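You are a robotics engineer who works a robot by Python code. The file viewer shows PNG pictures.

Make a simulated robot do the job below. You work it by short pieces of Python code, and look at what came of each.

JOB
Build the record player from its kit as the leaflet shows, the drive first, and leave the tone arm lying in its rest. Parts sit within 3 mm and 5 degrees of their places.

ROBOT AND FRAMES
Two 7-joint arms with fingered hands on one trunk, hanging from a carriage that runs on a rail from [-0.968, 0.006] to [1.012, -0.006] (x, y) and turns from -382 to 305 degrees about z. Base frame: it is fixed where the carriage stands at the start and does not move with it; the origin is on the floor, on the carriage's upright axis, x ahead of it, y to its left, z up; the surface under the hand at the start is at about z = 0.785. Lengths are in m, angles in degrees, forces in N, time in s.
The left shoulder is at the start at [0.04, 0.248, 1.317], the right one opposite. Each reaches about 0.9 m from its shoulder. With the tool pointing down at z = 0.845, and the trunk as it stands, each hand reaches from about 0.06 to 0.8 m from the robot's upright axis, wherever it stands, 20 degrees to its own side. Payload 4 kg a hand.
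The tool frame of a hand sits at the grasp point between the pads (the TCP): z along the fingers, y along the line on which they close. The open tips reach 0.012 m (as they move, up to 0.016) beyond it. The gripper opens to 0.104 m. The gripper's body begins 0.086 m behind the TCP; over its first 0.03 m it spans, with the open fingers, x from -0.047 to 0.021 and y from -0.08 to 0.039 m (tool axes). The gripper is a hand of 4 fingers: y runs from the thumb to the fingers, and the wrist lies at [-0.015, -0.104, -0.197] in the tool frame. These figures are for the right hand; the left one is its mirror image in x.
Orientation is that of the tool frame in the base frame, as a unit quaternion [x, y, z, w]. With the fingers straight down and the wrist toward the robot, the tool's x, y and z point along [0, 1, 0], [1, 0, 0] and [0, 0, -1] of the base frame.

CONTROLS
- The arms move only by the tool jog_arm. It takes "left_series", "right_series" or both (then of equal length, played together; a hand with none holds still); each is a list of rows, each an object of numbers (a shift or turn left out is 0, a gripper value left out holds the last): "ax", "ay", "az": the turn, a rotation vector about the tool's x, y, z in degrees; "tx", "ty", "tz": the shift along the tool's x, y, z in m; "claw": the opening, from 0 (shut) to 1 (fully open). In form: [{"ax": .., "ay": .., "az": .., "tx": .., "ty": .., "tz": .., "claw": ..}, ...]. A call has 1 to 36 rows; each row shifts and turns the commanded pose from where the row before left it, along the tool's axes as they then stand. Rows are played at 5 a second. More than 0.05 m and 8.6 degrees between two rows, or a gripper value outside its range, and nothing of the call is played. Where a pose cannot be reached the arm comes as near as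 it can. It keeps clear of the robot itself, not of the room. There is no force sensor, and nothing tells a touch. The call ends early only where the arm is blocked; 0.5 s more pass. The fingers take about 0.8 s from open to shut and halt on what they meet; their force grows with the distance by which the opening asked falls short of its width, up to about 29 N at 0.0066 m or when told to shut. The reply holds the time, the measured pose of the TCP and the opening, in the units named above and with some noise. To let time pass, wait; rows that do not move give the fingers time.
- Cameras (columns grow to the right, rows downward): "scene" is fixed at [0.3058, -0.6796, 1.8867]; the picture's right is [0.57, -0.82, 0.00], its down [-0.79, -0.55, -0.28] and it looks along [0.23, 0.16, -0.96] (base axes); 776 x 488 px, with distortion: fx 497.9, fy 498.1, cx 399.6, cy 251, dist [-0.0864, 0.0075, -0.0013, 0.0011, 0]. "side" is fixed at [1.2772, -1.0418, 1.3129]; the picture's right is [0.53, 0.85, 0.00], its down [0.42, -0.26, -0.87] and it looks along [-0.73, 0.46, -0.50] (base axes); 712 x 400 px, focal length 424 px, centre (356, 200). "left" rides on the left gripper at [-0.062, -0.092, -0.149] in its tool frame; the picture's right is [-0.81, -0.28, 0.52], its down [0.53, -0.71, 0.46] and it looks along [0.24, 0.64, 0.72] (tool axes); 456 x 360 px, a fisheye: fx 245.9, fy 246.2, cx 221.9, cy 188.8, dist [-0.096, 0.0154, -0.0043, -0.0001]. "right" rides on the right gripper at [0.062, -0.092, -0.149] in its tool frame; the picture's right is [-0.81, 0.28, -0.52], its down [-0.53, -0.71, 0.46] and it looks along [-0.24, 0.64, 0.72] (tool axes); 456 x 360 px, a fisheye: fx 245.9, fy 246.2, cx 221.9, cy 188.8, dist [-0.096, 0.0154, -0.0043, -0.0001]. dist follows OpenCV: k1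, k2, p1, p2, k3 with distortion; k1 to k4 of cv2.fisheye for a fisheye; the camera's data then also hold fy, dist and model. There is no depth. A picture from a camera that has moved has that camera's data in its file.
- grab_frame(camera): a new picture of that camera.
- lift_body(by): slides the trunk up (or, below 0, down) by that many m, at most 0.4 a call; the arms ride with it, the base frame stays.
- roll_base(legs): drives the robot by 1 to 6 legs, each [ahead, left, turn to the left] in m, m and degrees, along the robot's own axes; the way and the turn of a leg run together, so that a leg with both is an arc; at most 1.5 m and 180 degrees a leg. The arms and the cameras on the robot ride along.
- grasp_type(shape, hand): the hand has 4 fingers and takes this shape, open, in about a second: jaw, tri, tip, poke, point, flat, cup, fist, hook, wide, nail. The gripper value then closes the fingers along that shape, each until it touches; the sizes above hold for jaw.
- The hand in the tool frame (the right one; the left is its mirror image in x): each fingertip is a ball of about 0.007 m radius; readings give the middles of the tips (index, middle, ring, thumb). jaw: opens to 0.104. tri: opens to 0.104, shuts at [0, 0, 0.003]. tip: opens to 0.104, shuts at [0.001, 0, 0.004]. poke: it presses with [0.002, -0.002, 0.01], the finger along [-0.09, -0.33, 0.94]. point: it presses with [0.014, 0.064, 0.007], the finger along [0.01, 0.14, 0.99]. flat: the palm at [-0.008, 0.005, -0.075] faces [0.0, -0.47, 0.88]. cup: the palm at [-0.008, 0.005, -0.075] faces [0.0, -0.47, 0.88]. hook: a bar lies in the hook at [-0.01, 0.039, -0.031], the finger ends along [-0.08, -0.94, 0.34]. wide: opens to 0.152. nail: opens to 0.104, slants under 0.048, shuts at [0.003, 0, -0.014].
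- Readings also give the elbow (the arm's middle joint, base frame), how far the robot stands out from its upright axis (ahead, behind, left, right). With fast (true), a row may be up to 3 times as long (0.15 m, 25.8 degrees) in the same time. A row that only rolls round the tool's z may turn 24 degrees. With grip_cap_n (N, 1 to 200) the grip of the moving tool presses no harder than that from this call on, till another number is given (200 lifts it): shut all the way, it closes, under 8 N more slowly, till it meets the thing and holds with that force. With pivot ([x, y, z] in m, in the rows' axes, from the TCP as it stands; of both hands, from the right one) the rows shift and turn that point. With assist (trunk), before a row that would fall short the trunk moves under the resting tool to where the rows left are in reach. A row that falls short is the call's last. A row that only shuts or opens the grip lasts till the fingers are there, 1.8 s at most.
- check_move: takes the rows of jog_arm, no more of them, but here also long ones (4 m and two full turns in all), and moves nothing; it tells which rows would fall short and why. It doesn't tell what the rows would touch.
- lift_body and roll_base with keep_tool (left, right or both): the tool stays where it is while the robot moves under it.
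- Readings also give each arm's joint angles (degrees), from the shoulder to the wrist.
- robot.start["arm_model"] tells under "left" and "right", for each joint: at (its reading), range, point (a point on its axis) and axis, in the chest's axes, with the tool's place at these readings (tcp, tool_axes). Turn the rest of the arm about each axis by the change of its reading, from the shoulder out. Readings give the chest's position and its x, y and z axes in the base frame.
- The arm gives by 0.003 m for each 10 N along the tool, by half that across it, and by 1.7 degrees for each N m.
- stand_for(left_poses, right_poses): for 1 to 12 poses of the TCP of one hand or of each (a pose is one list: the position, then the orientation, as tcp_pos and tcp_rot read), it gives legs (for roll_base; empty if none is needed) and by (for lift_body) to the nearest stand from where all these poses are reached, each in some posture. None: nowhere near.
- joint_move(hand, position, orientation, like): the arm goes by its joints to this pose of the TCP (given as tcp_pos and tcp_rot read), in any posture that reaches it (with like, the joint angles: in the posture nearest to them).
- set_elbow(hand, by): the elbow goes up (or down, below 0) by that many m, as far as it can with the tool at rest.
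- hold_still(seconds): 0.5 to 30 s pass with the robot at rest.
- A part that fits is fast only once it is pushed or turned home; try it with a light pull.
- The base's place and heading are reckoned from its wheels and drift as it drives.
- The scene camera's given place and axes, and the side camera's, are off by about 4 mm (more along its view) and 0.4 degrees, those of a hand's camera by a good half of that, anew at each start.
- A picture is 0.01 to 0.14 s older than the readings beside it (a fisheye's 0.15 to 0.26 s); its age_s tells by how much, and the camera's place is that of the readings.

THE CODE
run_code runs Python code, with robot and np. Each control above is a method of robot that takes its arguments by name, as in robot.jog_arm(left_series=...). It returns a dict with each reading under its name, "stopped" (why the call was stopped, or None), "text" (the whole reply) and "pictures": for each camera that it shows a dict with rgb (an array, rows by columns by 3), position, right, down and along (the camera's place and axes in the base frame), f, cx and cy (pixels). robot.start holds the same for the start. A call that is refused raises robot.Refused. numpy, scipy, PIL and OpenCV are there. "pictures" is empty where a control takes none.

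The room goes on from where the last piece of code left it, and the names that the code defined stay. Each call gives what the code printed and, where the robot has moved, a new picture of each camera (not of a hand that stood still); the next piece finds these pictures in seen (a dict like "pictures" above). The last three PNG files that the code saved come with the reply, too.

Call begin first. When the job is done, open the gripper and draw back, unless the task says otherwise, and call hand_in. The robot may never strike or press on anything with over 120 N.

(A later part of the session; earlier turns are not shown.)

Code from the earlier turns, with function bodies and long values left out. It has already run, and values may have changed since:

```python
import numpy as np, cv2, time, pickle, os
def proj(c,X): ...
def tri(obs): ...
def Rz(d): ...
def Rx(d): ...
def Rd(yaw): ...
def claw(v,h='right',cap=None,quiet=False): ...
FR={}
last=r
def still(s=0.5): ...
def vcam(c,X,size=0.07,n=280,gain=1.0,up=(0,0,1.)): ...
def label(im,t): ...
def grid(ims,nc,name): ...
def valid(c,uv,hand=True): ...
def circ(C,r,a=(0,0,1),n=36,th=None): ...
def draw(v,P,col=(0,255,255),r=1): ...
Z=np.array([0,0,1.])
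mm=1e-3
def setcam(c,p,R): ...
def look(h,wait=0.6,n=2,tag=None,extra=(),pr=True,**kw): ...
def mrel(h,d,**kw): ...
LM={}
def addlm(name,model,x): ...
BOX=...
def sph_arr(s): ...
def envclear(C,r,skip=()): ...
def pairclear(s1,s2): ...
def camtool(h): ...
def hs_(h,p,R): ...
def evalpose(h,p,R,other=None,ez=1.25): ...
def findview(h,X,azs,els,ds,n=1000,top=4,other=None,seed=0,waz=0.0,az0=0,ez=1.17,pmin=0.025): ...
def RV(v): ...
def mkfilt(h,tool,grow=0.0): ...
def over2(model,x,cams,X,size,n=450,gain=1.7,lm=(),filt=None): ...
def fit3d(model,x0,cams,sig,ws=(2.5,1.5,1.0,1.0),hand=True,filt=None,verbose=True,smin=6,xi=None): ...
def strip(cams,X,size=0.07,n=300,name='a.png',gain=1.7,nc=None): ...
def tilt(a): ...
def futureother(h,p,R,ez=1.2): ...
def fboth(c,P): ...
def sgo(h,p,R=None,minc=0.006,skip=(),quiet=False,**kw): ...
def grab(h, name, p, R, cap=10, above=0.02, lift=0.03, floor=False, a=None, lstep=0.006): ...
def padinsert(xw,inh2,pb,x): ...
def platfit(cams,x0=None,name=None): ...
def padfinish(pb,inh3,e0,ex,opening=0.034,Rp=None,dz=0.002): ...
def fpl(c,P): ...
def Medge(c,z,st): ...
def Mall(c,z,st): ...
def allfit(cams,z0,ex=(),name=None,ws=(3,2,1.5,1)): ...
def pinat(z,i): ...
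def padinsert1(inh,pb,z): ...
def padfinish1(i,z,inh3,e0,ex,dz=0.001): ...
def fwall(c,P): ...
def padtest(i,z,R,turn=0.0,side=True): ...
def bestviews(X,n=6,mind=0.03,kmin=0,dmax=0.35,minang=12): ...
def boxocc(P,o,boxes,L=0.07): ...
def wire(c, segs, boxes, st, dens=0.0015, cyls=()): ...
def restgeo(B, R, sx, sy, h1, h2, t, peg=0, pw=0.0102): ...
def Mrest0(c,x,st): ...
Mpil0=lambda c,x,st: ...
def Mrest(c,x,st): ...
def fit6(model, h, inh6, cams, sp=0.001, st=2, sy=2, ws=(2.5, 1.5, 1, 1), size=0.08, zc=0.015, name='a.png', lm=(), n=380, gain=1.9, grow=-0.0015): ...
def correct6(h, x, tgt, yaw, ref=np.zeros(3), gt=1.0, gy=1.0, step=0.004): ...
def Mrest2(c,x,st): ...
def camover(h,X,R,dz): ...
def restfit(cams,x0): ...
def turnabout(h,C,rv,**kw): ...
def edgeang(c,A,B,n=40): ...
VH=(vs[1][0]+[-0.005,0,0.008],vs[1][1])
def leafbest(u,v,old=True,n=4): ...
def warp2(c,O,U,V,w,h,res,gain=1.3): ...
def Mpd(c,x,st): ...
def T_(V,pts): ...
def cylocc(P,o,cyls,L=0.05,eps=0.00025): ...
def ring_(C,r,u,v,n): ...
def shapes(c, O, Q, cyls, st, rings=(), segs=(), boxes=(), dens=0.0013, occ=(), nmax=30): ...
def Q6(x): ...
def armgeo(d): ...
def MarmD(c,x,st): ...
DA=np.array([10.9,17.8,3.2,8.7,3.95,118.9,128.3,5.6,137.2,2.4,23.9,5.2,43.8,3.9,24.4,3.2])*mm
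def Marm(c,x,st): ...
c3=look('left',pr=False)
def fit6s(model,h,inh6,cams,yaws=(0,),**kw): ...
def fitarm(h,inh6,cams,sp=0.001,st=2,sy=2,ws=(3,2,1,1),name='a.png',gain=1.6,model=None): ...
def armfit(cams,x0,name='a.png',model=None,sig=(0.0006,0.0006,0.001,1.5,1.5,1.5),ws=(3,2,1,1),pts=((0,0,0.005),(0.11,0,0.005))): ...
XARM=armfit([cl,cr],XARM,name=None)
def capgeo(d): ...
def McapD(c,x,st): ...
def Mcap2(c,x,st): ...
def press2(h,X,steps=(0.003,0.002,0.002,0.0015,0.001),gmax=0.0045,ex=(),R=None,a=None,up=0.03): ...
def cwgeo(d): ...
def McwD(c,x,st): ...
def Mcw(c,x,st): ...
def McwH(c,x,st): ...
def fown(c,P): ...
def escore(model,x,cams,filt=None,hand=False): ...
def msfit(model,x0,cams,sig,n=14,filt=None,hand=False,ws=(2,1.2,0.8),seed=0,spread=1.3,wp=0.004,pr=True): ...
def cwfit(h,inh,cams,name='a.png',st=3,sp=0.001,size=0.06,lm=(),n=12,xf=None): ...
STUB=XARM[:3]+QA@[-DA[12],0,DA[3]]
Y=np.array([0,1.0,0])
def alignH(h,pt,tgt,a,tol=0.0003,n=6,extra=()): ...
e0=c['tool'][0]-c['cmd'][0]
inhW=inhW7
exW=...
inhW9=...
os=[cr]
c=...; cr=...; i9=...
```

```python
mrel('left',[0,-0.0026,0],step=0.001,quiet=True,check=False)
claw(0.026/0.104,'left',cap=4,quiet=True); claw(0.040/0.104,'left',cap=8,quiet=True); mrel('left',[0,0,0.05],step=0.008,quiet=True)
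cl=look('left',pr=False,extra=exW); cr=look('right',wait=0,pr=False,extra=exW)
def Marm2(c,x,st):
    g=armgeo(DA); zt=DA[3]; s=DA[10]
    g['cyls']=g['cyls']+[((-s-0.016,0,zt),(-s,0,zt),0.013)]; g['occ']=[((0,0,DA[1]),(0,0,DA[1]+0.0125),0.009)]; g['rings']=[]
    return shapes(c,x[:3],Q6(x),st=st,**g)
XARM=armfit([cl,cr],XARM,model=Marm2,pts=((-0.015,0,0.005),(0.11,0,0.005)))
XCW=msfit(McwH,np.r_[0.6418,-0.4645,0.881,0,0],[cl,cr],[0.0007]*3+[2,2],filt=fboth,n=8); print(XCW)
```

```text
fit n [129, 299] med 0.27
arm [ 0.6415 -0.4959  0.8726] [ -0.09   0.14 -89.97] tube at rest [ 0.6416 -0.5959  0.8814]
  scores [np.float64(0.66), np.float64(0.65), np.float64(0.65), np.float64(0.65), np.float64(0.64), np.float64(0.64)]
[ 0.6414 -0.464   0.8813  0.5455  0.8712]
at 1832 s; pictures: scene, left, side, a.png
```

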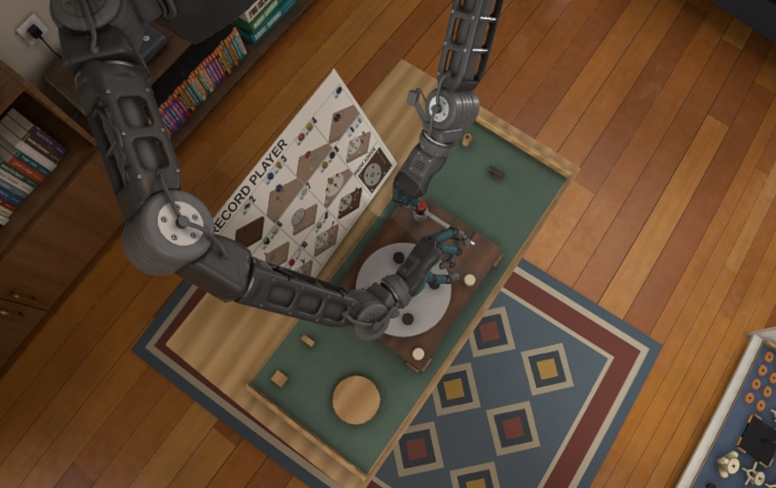

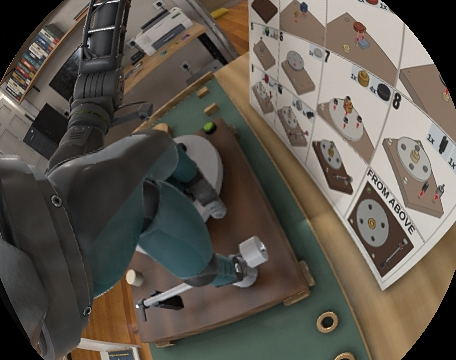

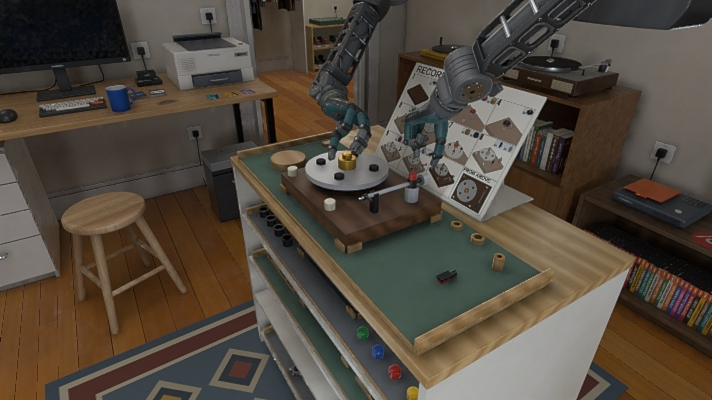

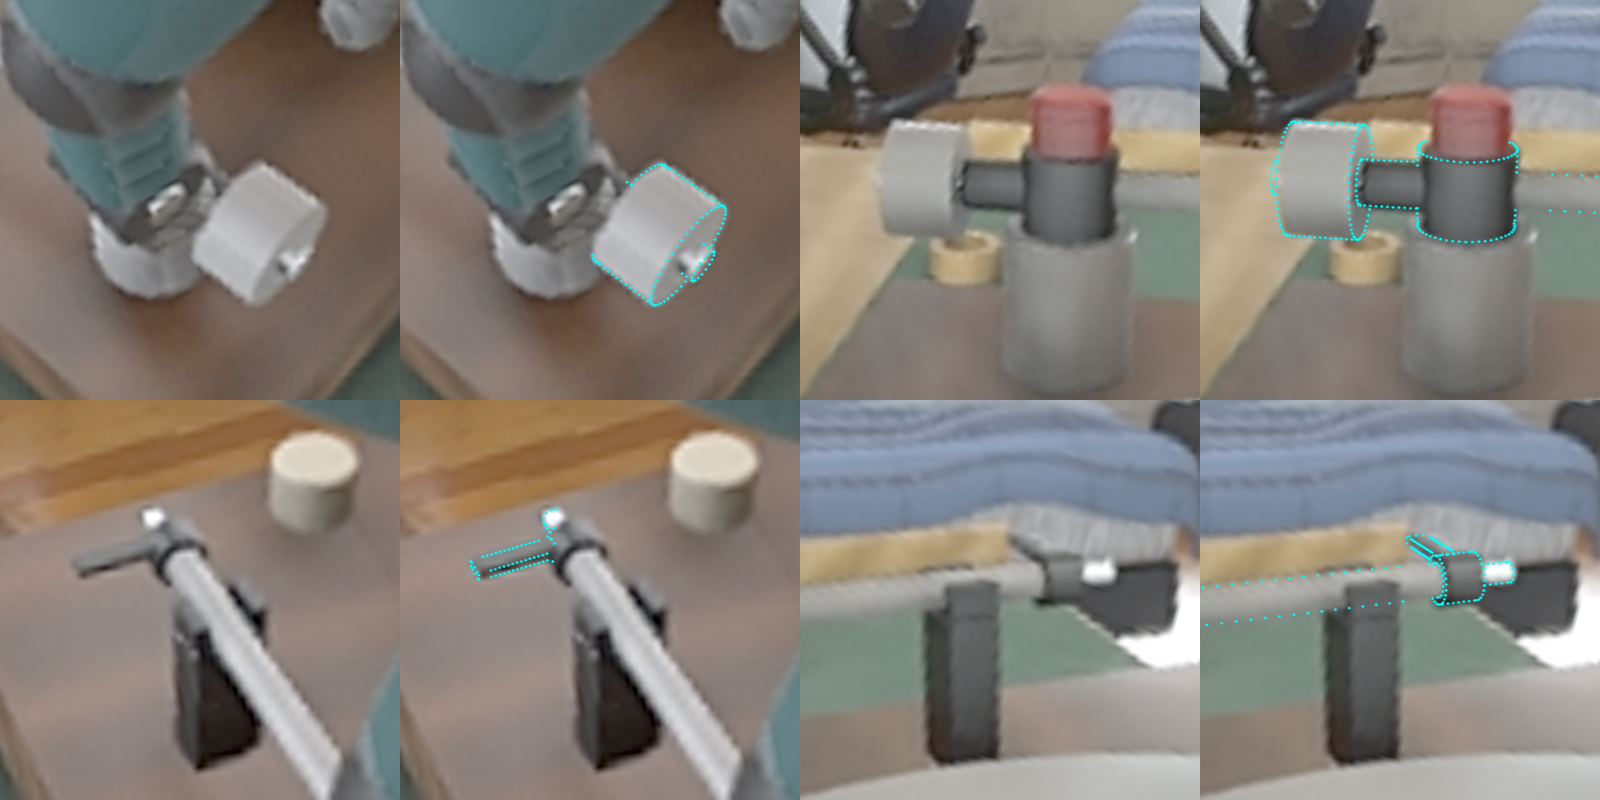

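```python
LM.pop('tonearm',None); BOX['cw']=(0.628,0.656,-0.474,-0.451,0.895)
XK=np.array([0.851,-0.577,0.802]); ks=bestviews(XK,12,dmax=0.3,minang=10); print(ks)
grid([label(vcam(FR[k],XK,0.05,400,1.6)['rgb'],k) for k in ks],4,'a.png')
```

```text
['l522', 'l507', 'l54', 'l885', 'l81', 'l881', 'l186', 'l879', 'A5', 'l862', 'l209', 'l77']
at 1832 s; pictures: a.png
```

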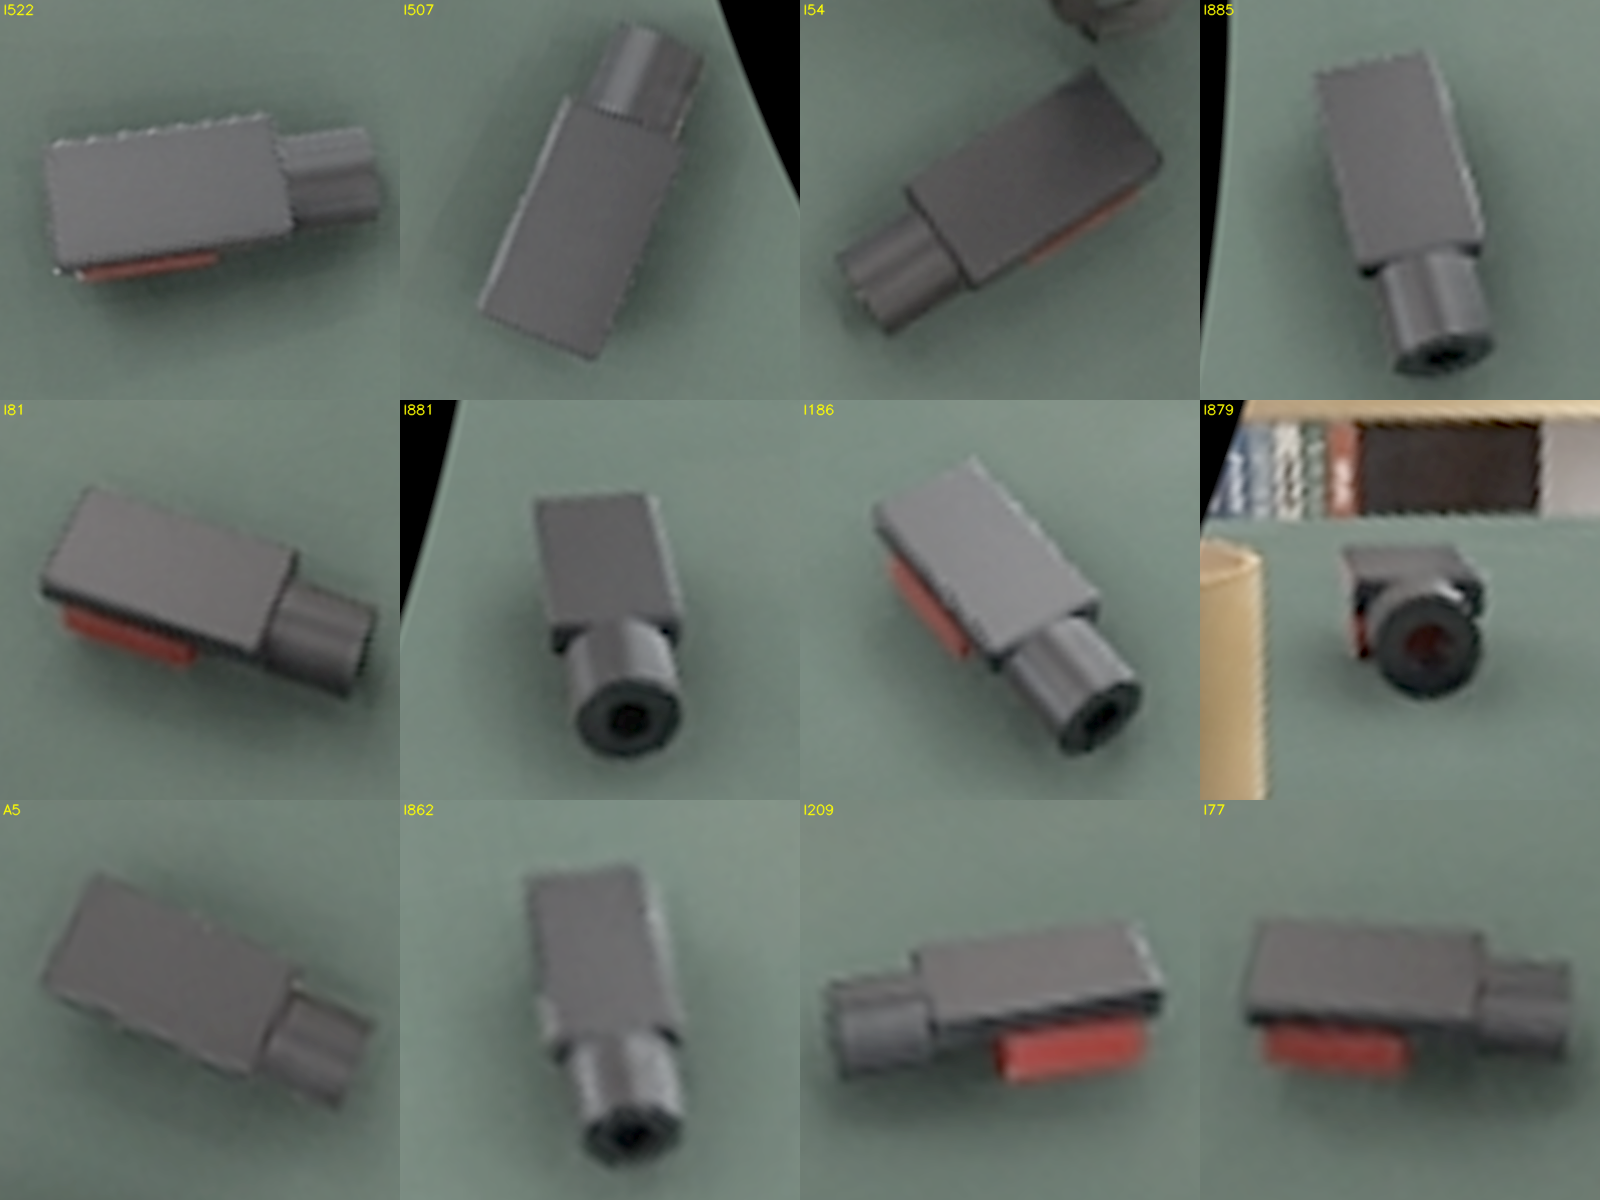

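```python
V_={k:vcam(FR[k],XK,0.05,400,1.6) for k in ks}
def T2(d): return tri([(V_[k],np.array(p,float)) for k,p in d.items()])[0]
mo=T2({'l885':(244,353),'l881':(228,318),'l186':(301,313),'l879':(229,244),'l862':(233,332)})
k1=T2({'l522':(48,143),'l885':(227,54),'l881':(246,94),'l186':(172,60),'l81':(92,88)}); k2=T2({'l522':(62,265),'l885':(116,74),'l881':(135,100),'l186':(77,106),'l81':(44,172)})
k3=T2({'l522':(290,232),'l885':(162,262),'l881':(155,225),'l186':(195,254),'l81':(255,247)})
print(mo,k1,k2,k3)
def kgeo(d):
    rs,ls,rb,lp,wp,z0,z1,y0,y1,wr,zr=d
    return dict(cyls=[((0,0,0),(0,-ls,0),rs)],rings=[((0,0,0),(0,1,0),rb)],boxes=[((-wp/2,-ls-lp,z0),(wp/2,-ls,z1)),((-wr/2,-y1,zr),(wr/2,-y0,z0))],dens=0.0012)
def MkD(c,x,st): return shapes(c,x[:3],Q6(x),st=st,**kgeo(x[6:]))
dk=k3-k2; yw=np.degrees(np.arctan2(-dk[0],dk[1])); print(yw,np.linalg.norm(dk),np.linalg.norm(k1-k2))
x0=np.r_[mo,0,0,yw,np.array([6.3,11,2.8,28,15.5,2,6.5,20,38,12.5,-6.3])*mm]
cs=[FR[k] for k in ks]
xk=fit3d(MkD,x0,cs,np.r_[0.0007,0.0007,0.0007,2,2,2,np.array([0.5,1,0.4,1,0.7,1.5,1,1.5,1.5,1,1])*mm],ws=(3,2,1.5,1,1))
print(xk[:6],(xk[6:]*1e3).round(1))
grid(over2(MkD,xk,cs,XK,0.05,n=400,gain=1.6)[1::2],4,'a.png')
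```

```text
[ 0.8501 -0.5564  0.8004] [ 0.8429 -0.5947  0.8066] [ 0.8576 -0.5948  0.8067] [ 0.8577 -0.5673  0.8061]
-0.3215188291178252 0.02750289333044493 0.014733269757092556
  fit n [258, 232, 267, 266, 241, 282, 273, 235, 233, 261, 295, 269] med 0.29
[ 0.8504 -0.5557  0.801   0.0705  0.1752 -0.4368] [ 6.1 11.   3.7 28.5 15.6  5.5  5.6 20.3 39.5 15.3 -4.9]
at 1832 s; pictures: a.png
```

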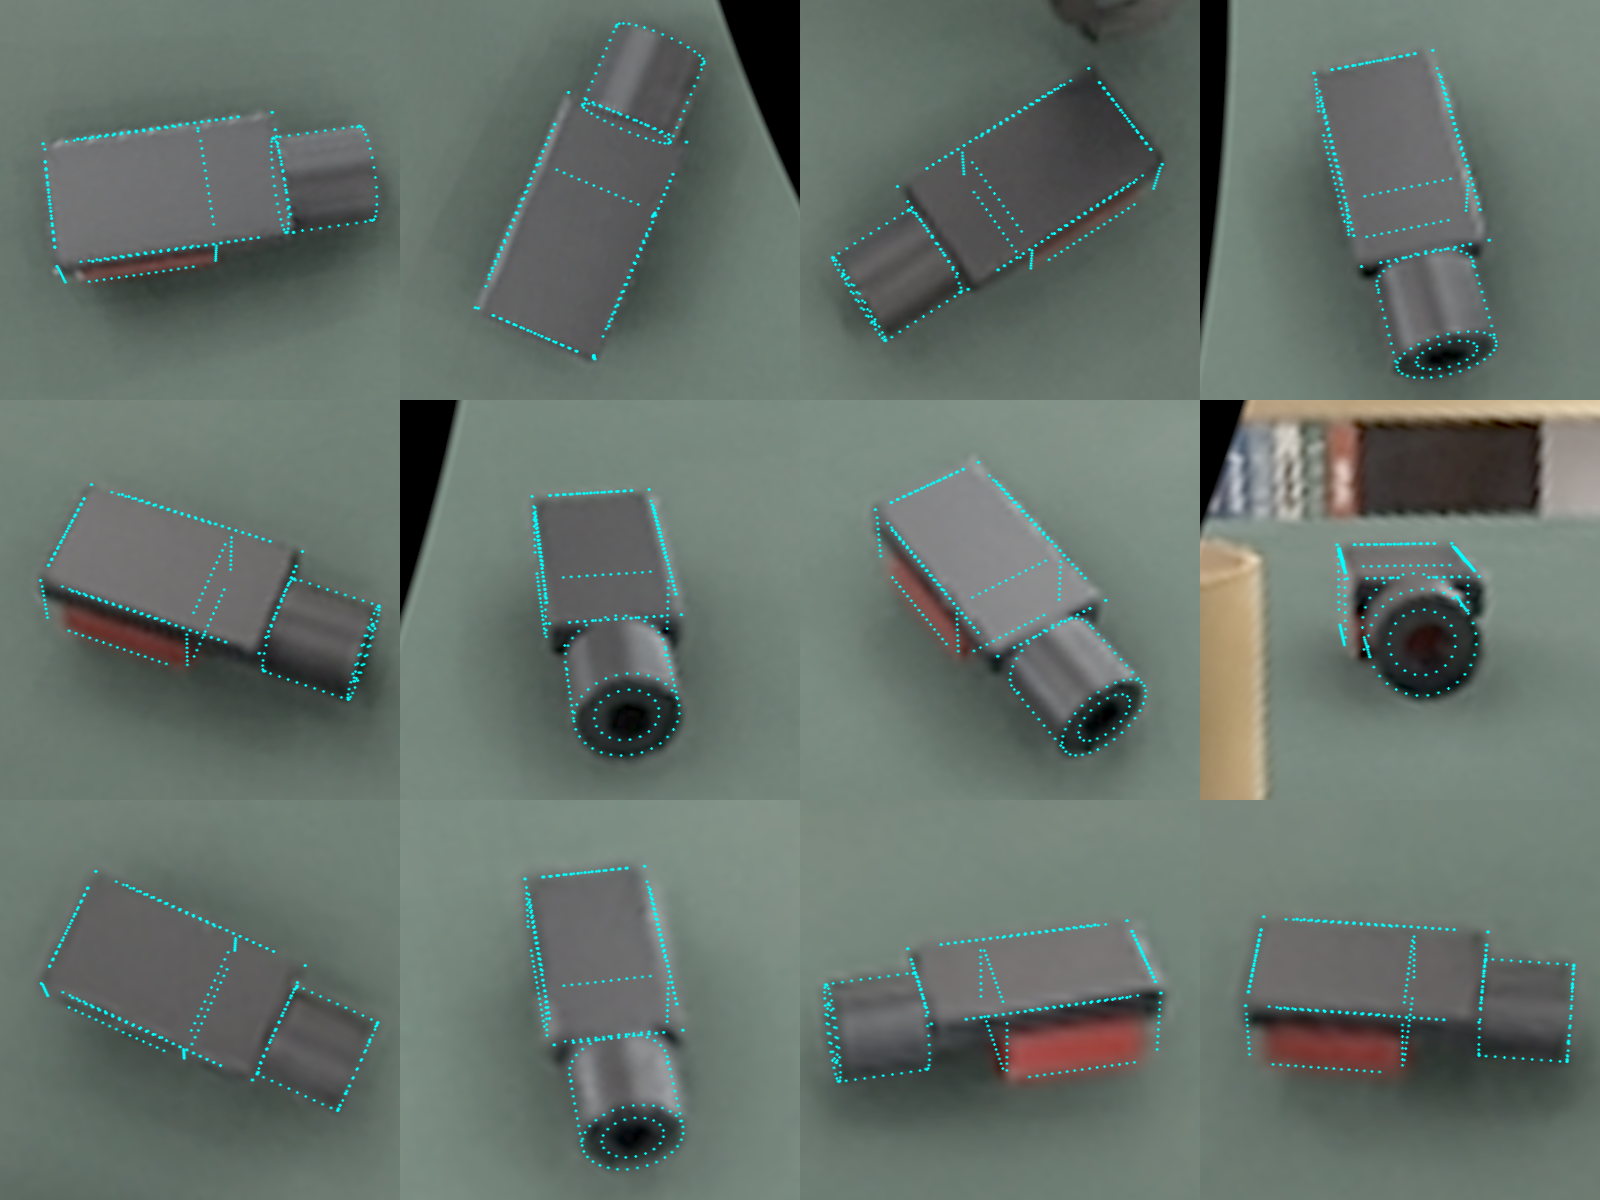

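```python
x0=np.r_[xk[:6],np.array([6.0,11,2.7,28.2,15.3,1.5,5.7,20,37.5,13,-6.0])*mm]
xk=fit3d(MkD,x0,cs,np.r_[0.0005,0.0005,0.0005,1,1,1,np.array([0.15,0.2,0.03,0.2,0.1,0.06,0.15,0.15,0.08,0.08,0.06])*mm],ws=(1.2,1,0.7))
print(xk[:6],(xk[6:]*1e3).round(1))
grid(over2(MkD,xk,cs,XK,0.05,n=400,gain=1.6)[1::2],4,'a.png')
```

```text
fit n [137, 128, 150, 133, 157, 130, 144, 109, 101, 105, 163, 155] med 0.24
[ 0.8504 -0.5558  0.8008 -0.1503  0.3217 -0.3381] [ 6.1 11.   2.7 28.3 15.5  1.5  5.7 20.1 37.5 13.  -6. ]
at 1832 s; pictures: a.png
```

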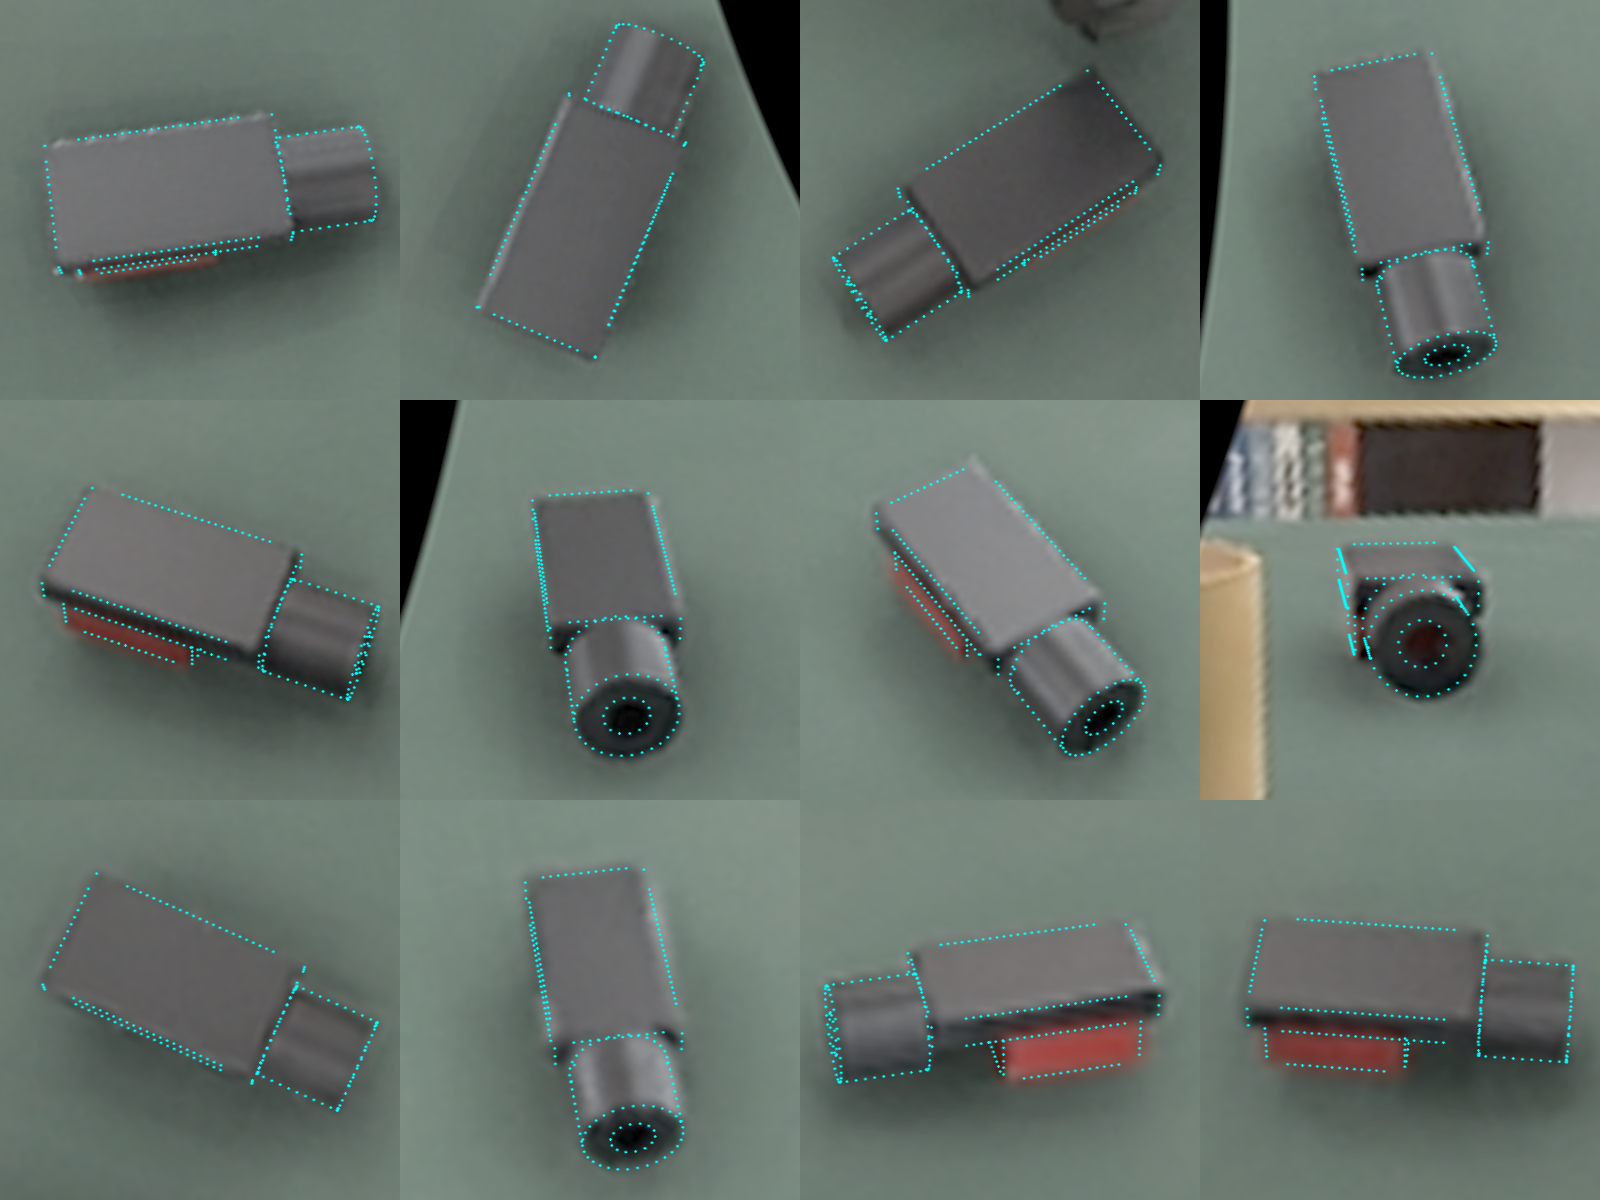

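```python
DK=np.array([6.1,11,2.7,28.3,15.5,2.6,5.7,20.1,37.5,14,-6.3])*mm
def Mk2(c,x,st): return shapes(c,x[:3],Q6(x),st=st,**kgeo(DK))
XK0=xk[:6].copy(); XK0[3:5]=0; GK=np.array([0,-0.025,0.003])
RK=Rx(-25)@Rd(-180); TM=np.array([-0.0005,-0.0005,0.0033])
PK=XK0[:3]+Q6(XK0)@GK-RK@TM; print(PK,evalpose('left',PK,RK,None,1.22))
COL=XARM[:3]+Q6(XARM)@[DA[6],0,DA[3]]; print('collar face',COL)
PKF=COL+GK-RK@TM
for dy in (0,-0.016): print(evalpose('left',PKF+[0,dy,0],RK,None,1.22))
def withbase(bx,hd,cz,fn):
    sv={k:last[k] for k in ('chest position','chest axes','robot x, y, heading')}
    try:
        Qh=Rz(hd-sv['robot x, y, heading'][2]); last['chest position']=[bx,sv['chest position'][1],cz]; last['chest axes']=(np.array(sv['chest axes'])@Qh.T).tolist(); last['robot x, y, heading']=[bx,sv['robot x, y, heading'][1],hd]
        return fn()
    finally: last.update(sv)
def tst():
    print('L',evalpose('left',PKF+[0,-0.016,0],RK,None,1.22))
    fo=futureother('left',PKF,RK,1.22)+futureother('left',PKF+[0,-0.018,0.03],RK,1.22)
    return findview('right',COL+[0,-0.012,0],(150,230),(8,32),(0.13,0.21),n=3000,top=4,other=fo,ez=1.2,pmin=0.02)
for bx,hd,cz in ((0.62,-90,1.30),(0.62,-84,1.28)):
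    print(bx,hd,cz); vs=withbase(bx,hd,cz,tst)
```

```text
[ 0.8497 -0.5798  0.807 ] {'env': (np.float64(-0.001), 'table'), 'pair': np.float64(0.214), 'q': array([  68.,   36., -114.,   74.,  -45.,   13.,   77.]), 'e': np.float64(0.0), 'aenv': np.float64(0.121), 'apair': np.float64(0.302), 'elb': array([ 1.12, -0.3 ,  1.22])}
collar face [ 0.6416 -0.6242  0.8815]
{'env': (np.float64(0.003), 'tonearm'), 'pair': np.float64(-0.011), 'q': array([  76.,    6., -117.,   54.,  -61.,   18.,  112.]), 'e': np.float64(0.0), 'aenv': np.float64(0.148), 'apair': np.float64(0.103), 'elb': array([ 0.96, -0.36,  1.25])}
{'env': (np.float64(0.016), 'tonearm'), 'pair': np.float64(-0.008), 'q': array([  73.,    4., -111.,   47.,  -60.,   22.,  106.]), 'e': np.float64(0.0), 'aenv': np.float64(0.148), 'apair': np.float64(0.102), 'elb': array([ 0.95, -0.36,  1.23])}
0.62 -90 1.3
L {'env': (np.float64(0.016), 'tonearm'), 'pair': np.float64(-0.008), 'q': array([  81.,   19., -114.,   63.,  -56.,   22.,  103.]), 'e': np.float64(0.0), 'aenv': np.float64(0.148), 'apair': np.float64(0.102), 'elb': array([ 0.95, -0.35,  1.24])}
  future [  81.   21. -114.   68.  -64.   20.  111.] 0.0
  future [  81.   21. -109.   66.  -66.   26.  111.] 0.0
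none of 0
0.62 -84 1.28
L {'env': (np.float64(0.016), 'tonearm'), 'pair': np.float64(-0.008), 'q': array([  82.,    9., -114.,   56.,  -50.,   26.,   98.]), 'e': np.float64(0.0), 'aenv': np.float64(0.148), 'apair': np.float64(0.102), 'elb': array([ 0.93, -0.33,  1.22])}
  future [  84.   11. -117.   62.  -51.   23.  102.] 0.0
  future [  82.   12. -109.   59.  -59.   30.  105.] 0.0
none of 0
at 1832 s; pictures: none, as the robot has not moved
```

```python
tC,MC=camtool('right')
def viewsearch(X,fo,n=4000,top=4,seed=1,wmax=0.665,dmax=0.26):
    rng=np.random.default_rng(seed); sh=np.array(last['chest position'])+np.array(last['chest axes']).T@np.array([0.04,-0.2483,0]); cand=[]
    c0=dict(FR['r921'])
    for i in range(n):
        R=RV(rng.normal(size=3)*[14,14,0])@Rz(rng.uniform(-45,15))@VH[1]; C=np.array([rng.uniform(0.40,0.54),rng.uniform(-0.66,-0.50),rng.uniform(0.925,1.0)]); p=C-R@tC
        w=p+R@np.array([-0.015,-0.104,-0.197]); d=np.linalg.norm(X-C)
        if np.linalg.norm(w-sh)>wmax or d>dmax: continue
        setcam(c0,p,R); P=X+np.array([[0,0.03,0],[0,-0.04,0],[0,0,0.015],[0,0,-0.015]]); uv=proj(c0,P)
        if not valid(c0,uv).all(): continue
        s=hs_('right',p,R); ec=envclear(*sph_arr(s))[0]
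        if ec<0.015: continue
        pc=pairclear(s,fo)
        if pc<0.022: continue
        el=np.degrees(np.arcsin((C-X)[2]/d)); cand.append((d/0.1+el/50+np.hypot(*(uv.mean(0)-[222,189]))/500,d,el,C,p,R,ec,pc,uv.mean(0)))
    cand.sort(key=lambda a:a[0]); out=[]
    for cd in cand[:25]:
        ev=evalpose('right',cd[4],cd[5],fo,1.2)
        if ev['e']<1e-3 and ev['aenv']>0.04 and ev['apair']>0.03 and abs(ev['q'][5])<100:
            out.append((cd[4],cd[5])); print(len(out)-1,'d %.3f el %.0f'%cd[1:3],cd[3].round(3),cd[4].round(3),'env %.3f pair %.3f'%cd[6:8],cd[8].round(),ev['q'],ev['elb'],ev['aenv'])
            if len(out)>=top: break
    if not out: print('none of',len(cand))
    return out
def tst():
    fo=futureother('left',PKF,RK,1.22)+futureother('left',PKF+[0,-0.018,0.03],RK,1.22)
    return viewsearch(COL+[0,-0.008,0],fo)
vsK=withbase(0.64,-90.8,1.30,tst)
```

```text
future [  81.   19. -115.   68.  -66.   19.  114.] 0.0
  future [  82.   19. -111.   66.  -66.   24.  113.] 0.0
0 d 0.175 el 24 [ 0.484 -0.612  0.953] [ 0.549 -0.776  0.89 ] env 0.019 pair 0.058 [73. 64.] [  75.   11. -125.   34.   43.   22.   36.] [ 0.35 -0.35  1.2 ] 0.069
1 d 0.182 el 21 [ 0.472 -0.618  0.947] [ 0.552 -0.782  0.902] env 0.018 pair 0.049 [111.  34.] [  75.   12. -122.   36.   39.   23.   22.] [ 0.34 -0.35  1.2 ] 0.075
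2 d 0.185 el 23 [ 0.472 -0.618  0.954] [ 0.557 -0.777  0.899] env 0.023 pair 0.041 [128.  38.] [  74.   12. -118.   35.   18.   22.   35.] [ 0.35 -0.35  1.2 ] 0.085
3 d 0.169 el 32 [ 0.499 -0.617  0.971] [ 0.604 -0.771  0.945] env 0.037 pair 0.024 [ 58. 104.] [  74.   13. -112.   38.   30.   29.   25.] [ 0.34 -0.35  1.2 ] 0.09
at 1832 s; pictures: none, as the robot has not moved
```

```python
addlm('cart',Mk2,XK0)
mrel('left',[0.04,0,0.01],quiet=True); claw(0.027/0.104,'left',cap=6,quiet=True)
dv=np.array([-0.0006,0.029,0.0013]); dv/=np.linalg.norm(dv); w=RK@dv; ax=np.cross(w,[-1,0,0]); RK2=RV(np.degrees(ax))@RK; print(np.degrees(ax))
RK1=Rz(XK0[5])@RK2; PK=XK0[:3]+Q6(XK0)@GK-RK1@TM
sgo('left',[0.80,-0.52,0.92],Rx(-10)@Rd(-180),astep=5); sgo('left',PK+0.07*Z,RK1,astep=5); sgo('left',PK+0.025*Z,RK1,step=0.012,skip=('cart',))
c=look('left'); ft=np.array(last['left_fingertips']); print(ft[[0,3]])
v=vcam(c,XK,0.08,600,1.5); draw(v,Mk2(c,XK0,None)[0])
for i in (0,3): tb=PK+RK1@ft[i]; print(tb); draw(v,circ(tb,0.007,a=tb-c['position'])[0],(255,255,0))
grid([v['rgb']],1,'a.png')
```

```text
[ 0.      2.8253 -0.0111]
L t 1835.5 pos [ 0.8018 -0.5206  0.9185] err [ 1.8 -0.1 -1.5] rot [ 0.  -0.2  0.1] w 0.0253 q [98, 30, -139, 93, -28, 14, 94] chz 1.3444 elbz 1.3614 clr 0.296 
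L t 1836.7 pos [ 0.8503 -0.5833  0.8753] err [ 0.4 -3.  -1.7] rot [-0.2 -0.3 -0. ] w 0.0253 q [79, 40, -122, 83, -34, 12, 73] chz 1.3444 elbz 1.2802 clr 0.319 
L t 1837.9 pos [ 0.85   -0.5822  0.8287] err [ 0.1 -1.9 -3.3] rot [-0.1 -0.3 -0. ] w 0.0253 q [70, 38, -115, 75, -33, 13, 67] chz 1.3444 elbz 1.2343 clr 0.298 
l924 tool [ 0.8491 -0.5811  0.8283] -cmd [-0.79 -1.3  -3.7 ] [-0.13 -0.23  0.03] -avg [ 0.44 -0.67 -0.07] q (539, 0, 0.09)
[[ 0.0007  0.0206  0.0048]
 [ 0.0003 -0.0217  0.003 ]]
[ 0.8291 -0.5823  0.804 ]
[ 0.8714 -0.5815  0.8034]
at 1838 s; pictures: scene, left, side, a.png
```

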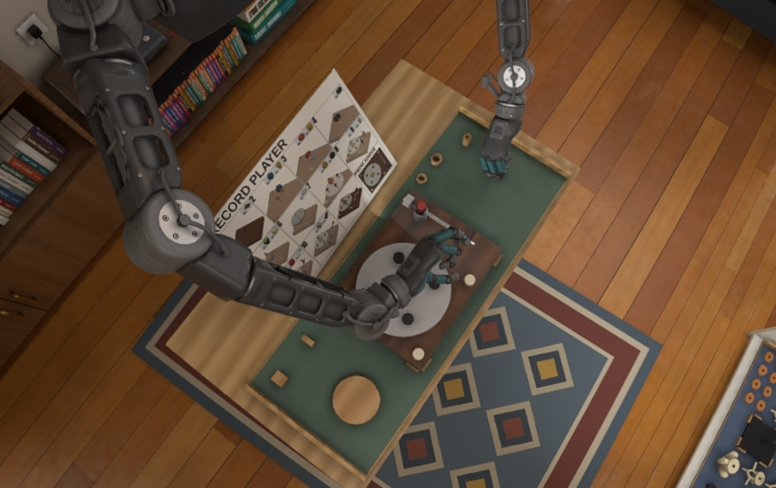

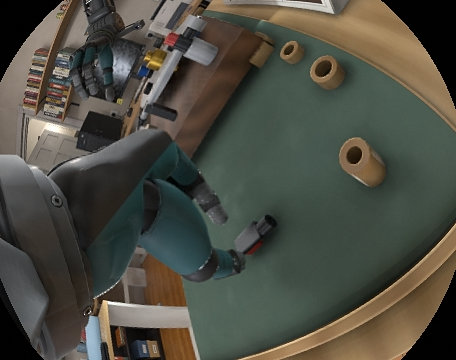

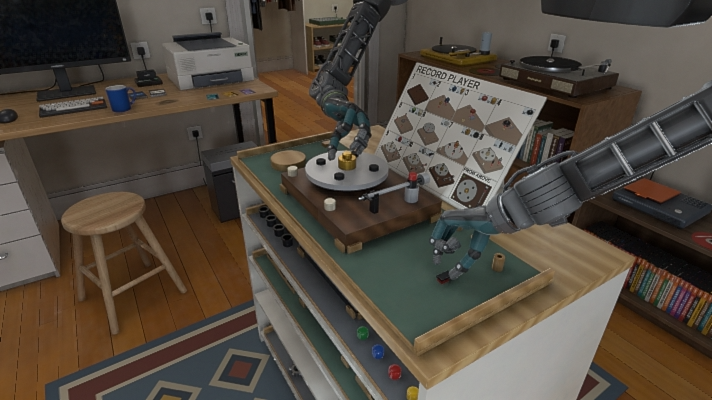

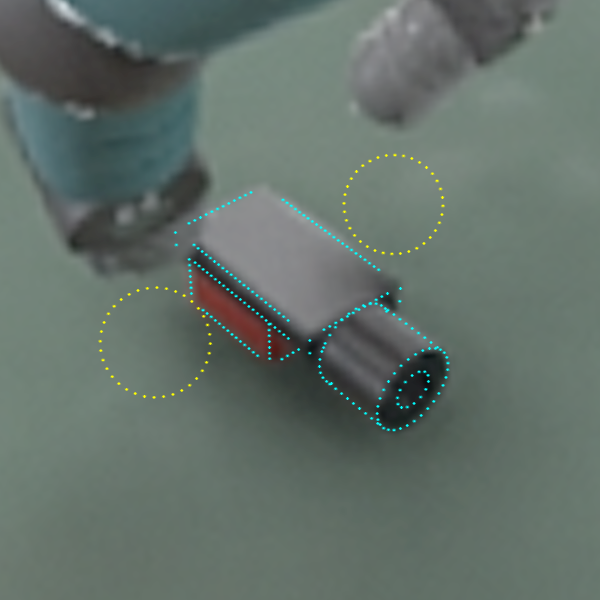

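```python
c0,c1,c2=grab('left','cart',PK,RK1,cap=7,above=0.015,lift=0.025,a=Z,lstep=0.005)
def kfit(h,inh6,cams,name='a.png',st=3,sy=3,sp=0.0008,size=0.06,lm=(),n=10,xf=None,gain=1.6):
    p,R=cams[0]['tool']; Q=R@inh6[1]; t=tilt(Q[:,2]); Y_=RV([t[0],t[1],0]).T@Q; O=p+R@inh6[0]; yw=np.degrees(np.arctan2(Y_[1,0],Y_[0,0]))
    # fit about the pinch point
    def M(c,x,s): return Mk2(c,np.r_[x[:3]-Q6(x)@GK,x[3:]],s)
    x0=np.r_[O+Q@GK,t,yw]; f0=mkfilt(h,(p,R),-0.001)
    fl=lambda c,P: f0(c,P)&(valid(c,proj(c,P),True) if c.get('cam')!=h else True)&(xf(c,P) if xf else True)
    xg=msfit(M,x0,cams,[sp]*3+[st,st,sy],n=n,filt=fl); x=np.r_[xg[:3]-Q6(xg)@GK,xg[3:]]
    new=(R.T@(x[:3]-p),R.T@Q6(x))
    print(cams[0]['tag'],'mouth',x[:3],'pitch/roll/yaw',x[3:].round(1),'pinch pt in hand',((new[0]+new[1]@GK)*1e3).round(1),'tool-cmd',((p-cams[0]['cmd'][0])*1e3).round(1),[c['q'] for c in cams if 'q' in c])
    if name: grid(over2(Mk2,x,cams,x[:3]+Q6(x)@[0,-0.013,0],size,n=400 if len(cams)>1 else 500,lm=lm,filt=fl,gain=gain),2*len(cams),name)
    return x,new
p,R=c0['tool']; inhK=(R.T@(XK0[:3]-p),R.T@Q6(XK0))
x,inhK1=kfit('left',inhK,[c2],name='b.png',n=16,st=4,sy=4)
strip([c0,c1,c2],lambda c:c['tool'][0]+[0,0.008,-0.004],0.07,450,'a.png',1.5)
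```

```text
l927 servo err [-0.   -0.63 -0.11] (451, 0, 0.09)
l928 tool [ 0.8509 -0.5801  0.8085] -cmd [ 0.44 -2.1  -1.26] [-0.12 -0.43  0.08] -avg [-0.13 -0.23  0.07] q (449, 0, 0.09)
shut 0.0063 [[-0.001, 0.0102, 0.0039], [0.0077, -0.0037, -0.0536], [0.0246, -0.0063, -0.061], [0.0023, -0.0162, 0.0037]]
L t 1846.6 pos [ 0.8504 -0.5801  0.8321] err [-0.1 -1.6 -2.7] rot [-0.2 -0.2  0.1] w 0.0069 q [70, 38, -116, 77, -33, 13, 67] chz 1.3444 elbz 1.2403 clr 0.298 
w 0.004 [[-0.0018, 0.0101, 0.0052], [0.0088, -0.0023, -0.0536], [0.0249, -0.0061, -0.0621], [0.0011, -0.0158, 0.0037]]
  scores [np.float64(0.51), np.float64(0.51), np.float64(0.51), np.float64(0.51), np.float64(0.47), np.float64(0.32)]
l930 mouth [ 0.8506 -0.5549  0.8221] pitch/roll/yaw [-1.9 -0.4  1.2] pinch pt in hand [-1.5 -1.3  5.7] tool-cmd [-0.4 -0.7 -3. ] [(401, 0, 0.1)]
at 1847 s; pictures: scene, left, side, b.png, a.png
```

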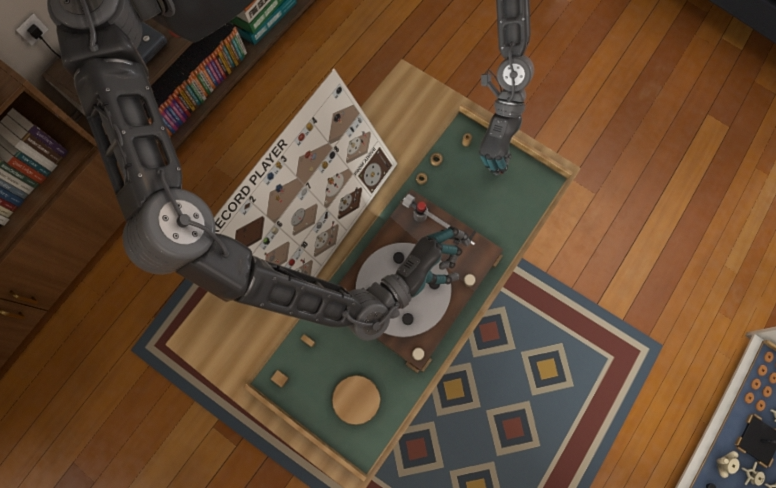

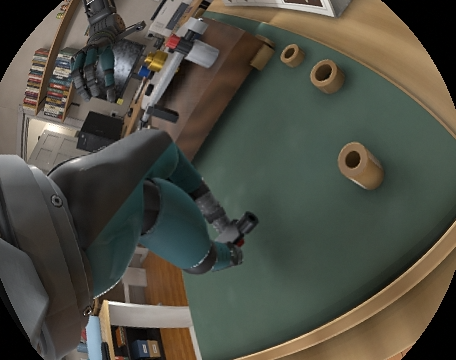

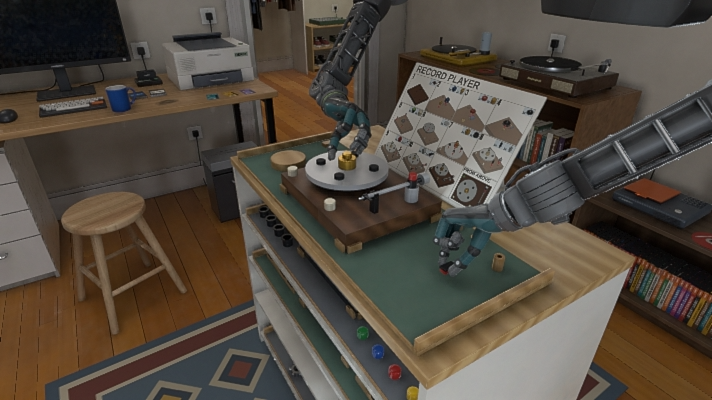

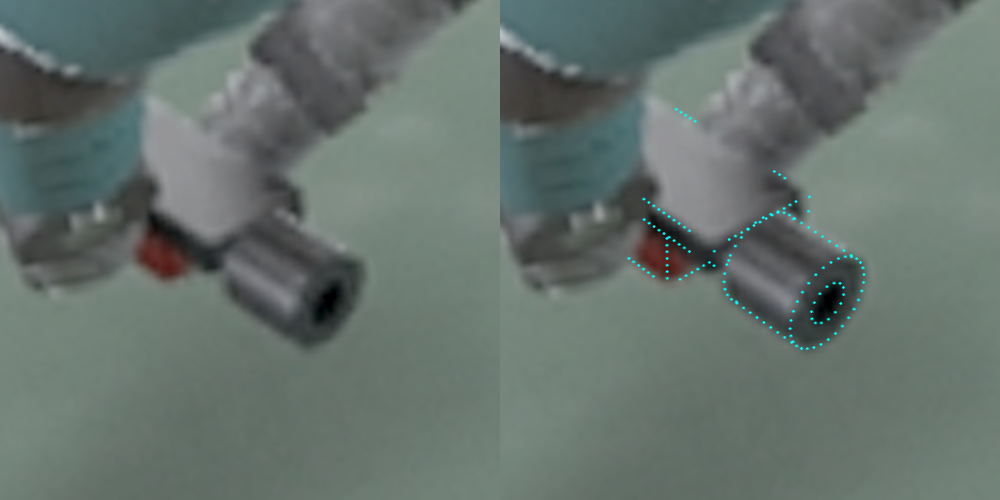

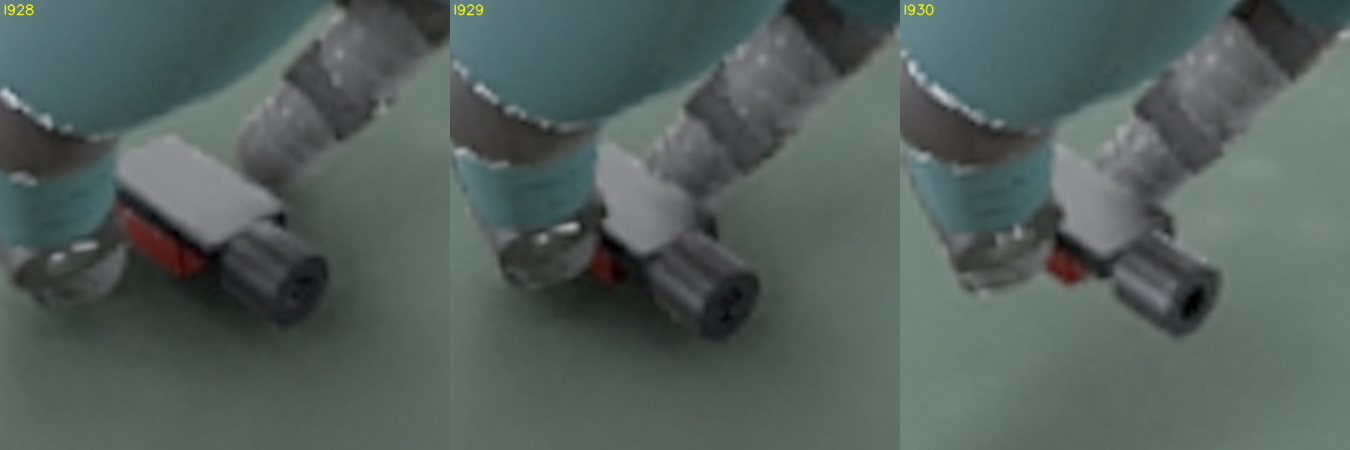

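```python
mrel('left',[0,0,-0.0208],step=0.005,quiet=True,check=False); c3=look('left',pr=False,wait=0.3); print(last['left_width'],last['left_fingertips'])
claw(0.027/0.104,'left',cap=4,quiet=True); still(0.5); c4=look('left',pr=False)
p,R=c4['tool']; x,_=kfit('left',(R.T@(XK0[:3]+[0.0005,0.0005,0]-p),R.T@Q6(XK0)),[c4],name='b.png',n=16,st=0.3,sy=4,sp=0.0012)
strip([c2,c3,c4],lambda c:c['tool'][0]+[0,0.008,-0.004],0.07,450,'a.png',1.5)
```

```text
Traceback (most recent call last):
  File "code283", line 1, in <module>
    mrel('left',[0,0,-0.0208],step=0.005,quiet=True,check=False); c3=look('left',pr=False,wait=0.3); print(last['left_width'],last['left_fingertips'])
                                                                     ~~~~^^^^^^^^^^^^^^^^^^^^^^^^^^
  File "code14", line 26, in still
    def still(s=0.5): return note(robot.hold_still(seconds=s))
                                  ~~~~~~~~~~~~~~~~^^^^^^^^^^^
Refused: 0.3 is not a number from 0.5 to 30
at 1849 s; pictures: scene, left, side
```

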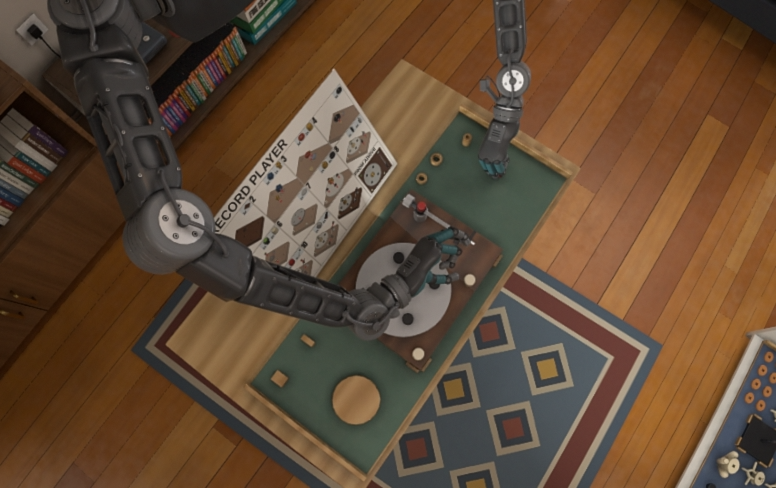

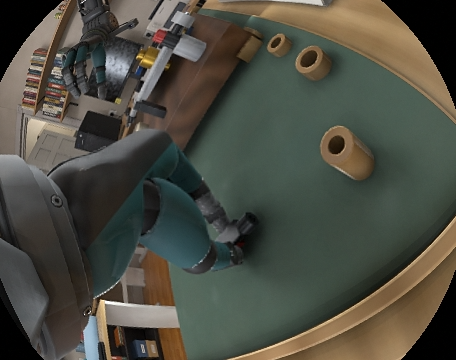

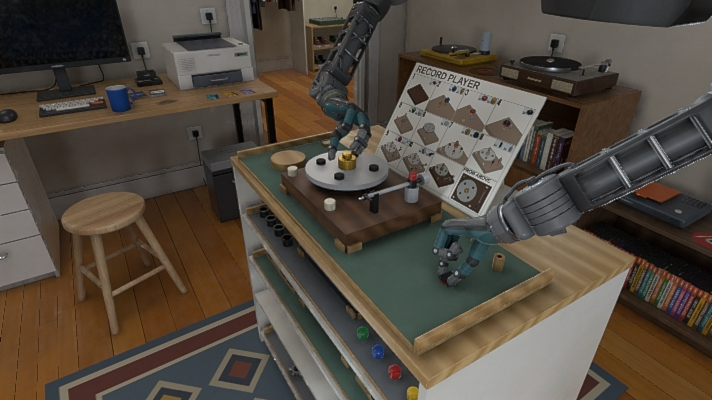

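```python
c3=look('left',pr=False,wait=0); print(last['left_width'],last['left_fingertips'])
x,_=kfit('left',inhK1,[c3],name=None,n=8)
if x[2]>0.8016: mrel('left',[0,0,0.8008-x[2]],step=0.002,quiet=True,check=False)
claw(0.027/0.104,'left',cap=4,quiet=True); still(0.5); c4=look('left',pr=False)
p,R=c4['tool']; x,_=kfit('left',(R.T@(np.r_[x[:2],0.8008]-p),R.T@Q6(XK0)),[c4],name='b.png',n=16,st=0.3,sy=4,sp=0.0012)
strip([c2,c3,c4],lambda c:c['tool'][0]+[0,0.008,-0.004],0.07,450,'a.png',1.5)
```

```text
0.004 [[-0.0018, 0.0101, 0.0052], [0.0088, -0.0023, -0.0536], [0.0249, -0.0061, -0.0621], [0.0011, -0.0158, 0.0037]]
  scores [np.float64(0.43), np.float64(0.43), np.float64(0.43), np.float64(0.43), np.float64(0.41), np.float64(0.37)]
l931 mouth [ 0.8529 -0.5548  0.7997] pitch/roll/yaw [-1.6 -0.7  0. ] pinch pt in hand [-1.5 -1.6  5.6] tool-cmd [ 1.1 -0.7 -4.8] [(281, 0, 0.09)]
  scores [np.float64(0.55), np.float64(0.54), np.float64(0.54), np.float64(0.54), np.float64(0.54), np.float64(0.54)]
l932 mouth [ 0.8532 -0.5546  0.8004] pitch/roll/yaw [-0.  -0.   0.3] pinch pt in hand [-1.8 -2.1  6.2] tool-cmd [ 1.1 -0.7 -4.1] [(397, 0, 0.09)]
at 1851 s; pictures: scene, left, side, b.png, a.png
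```

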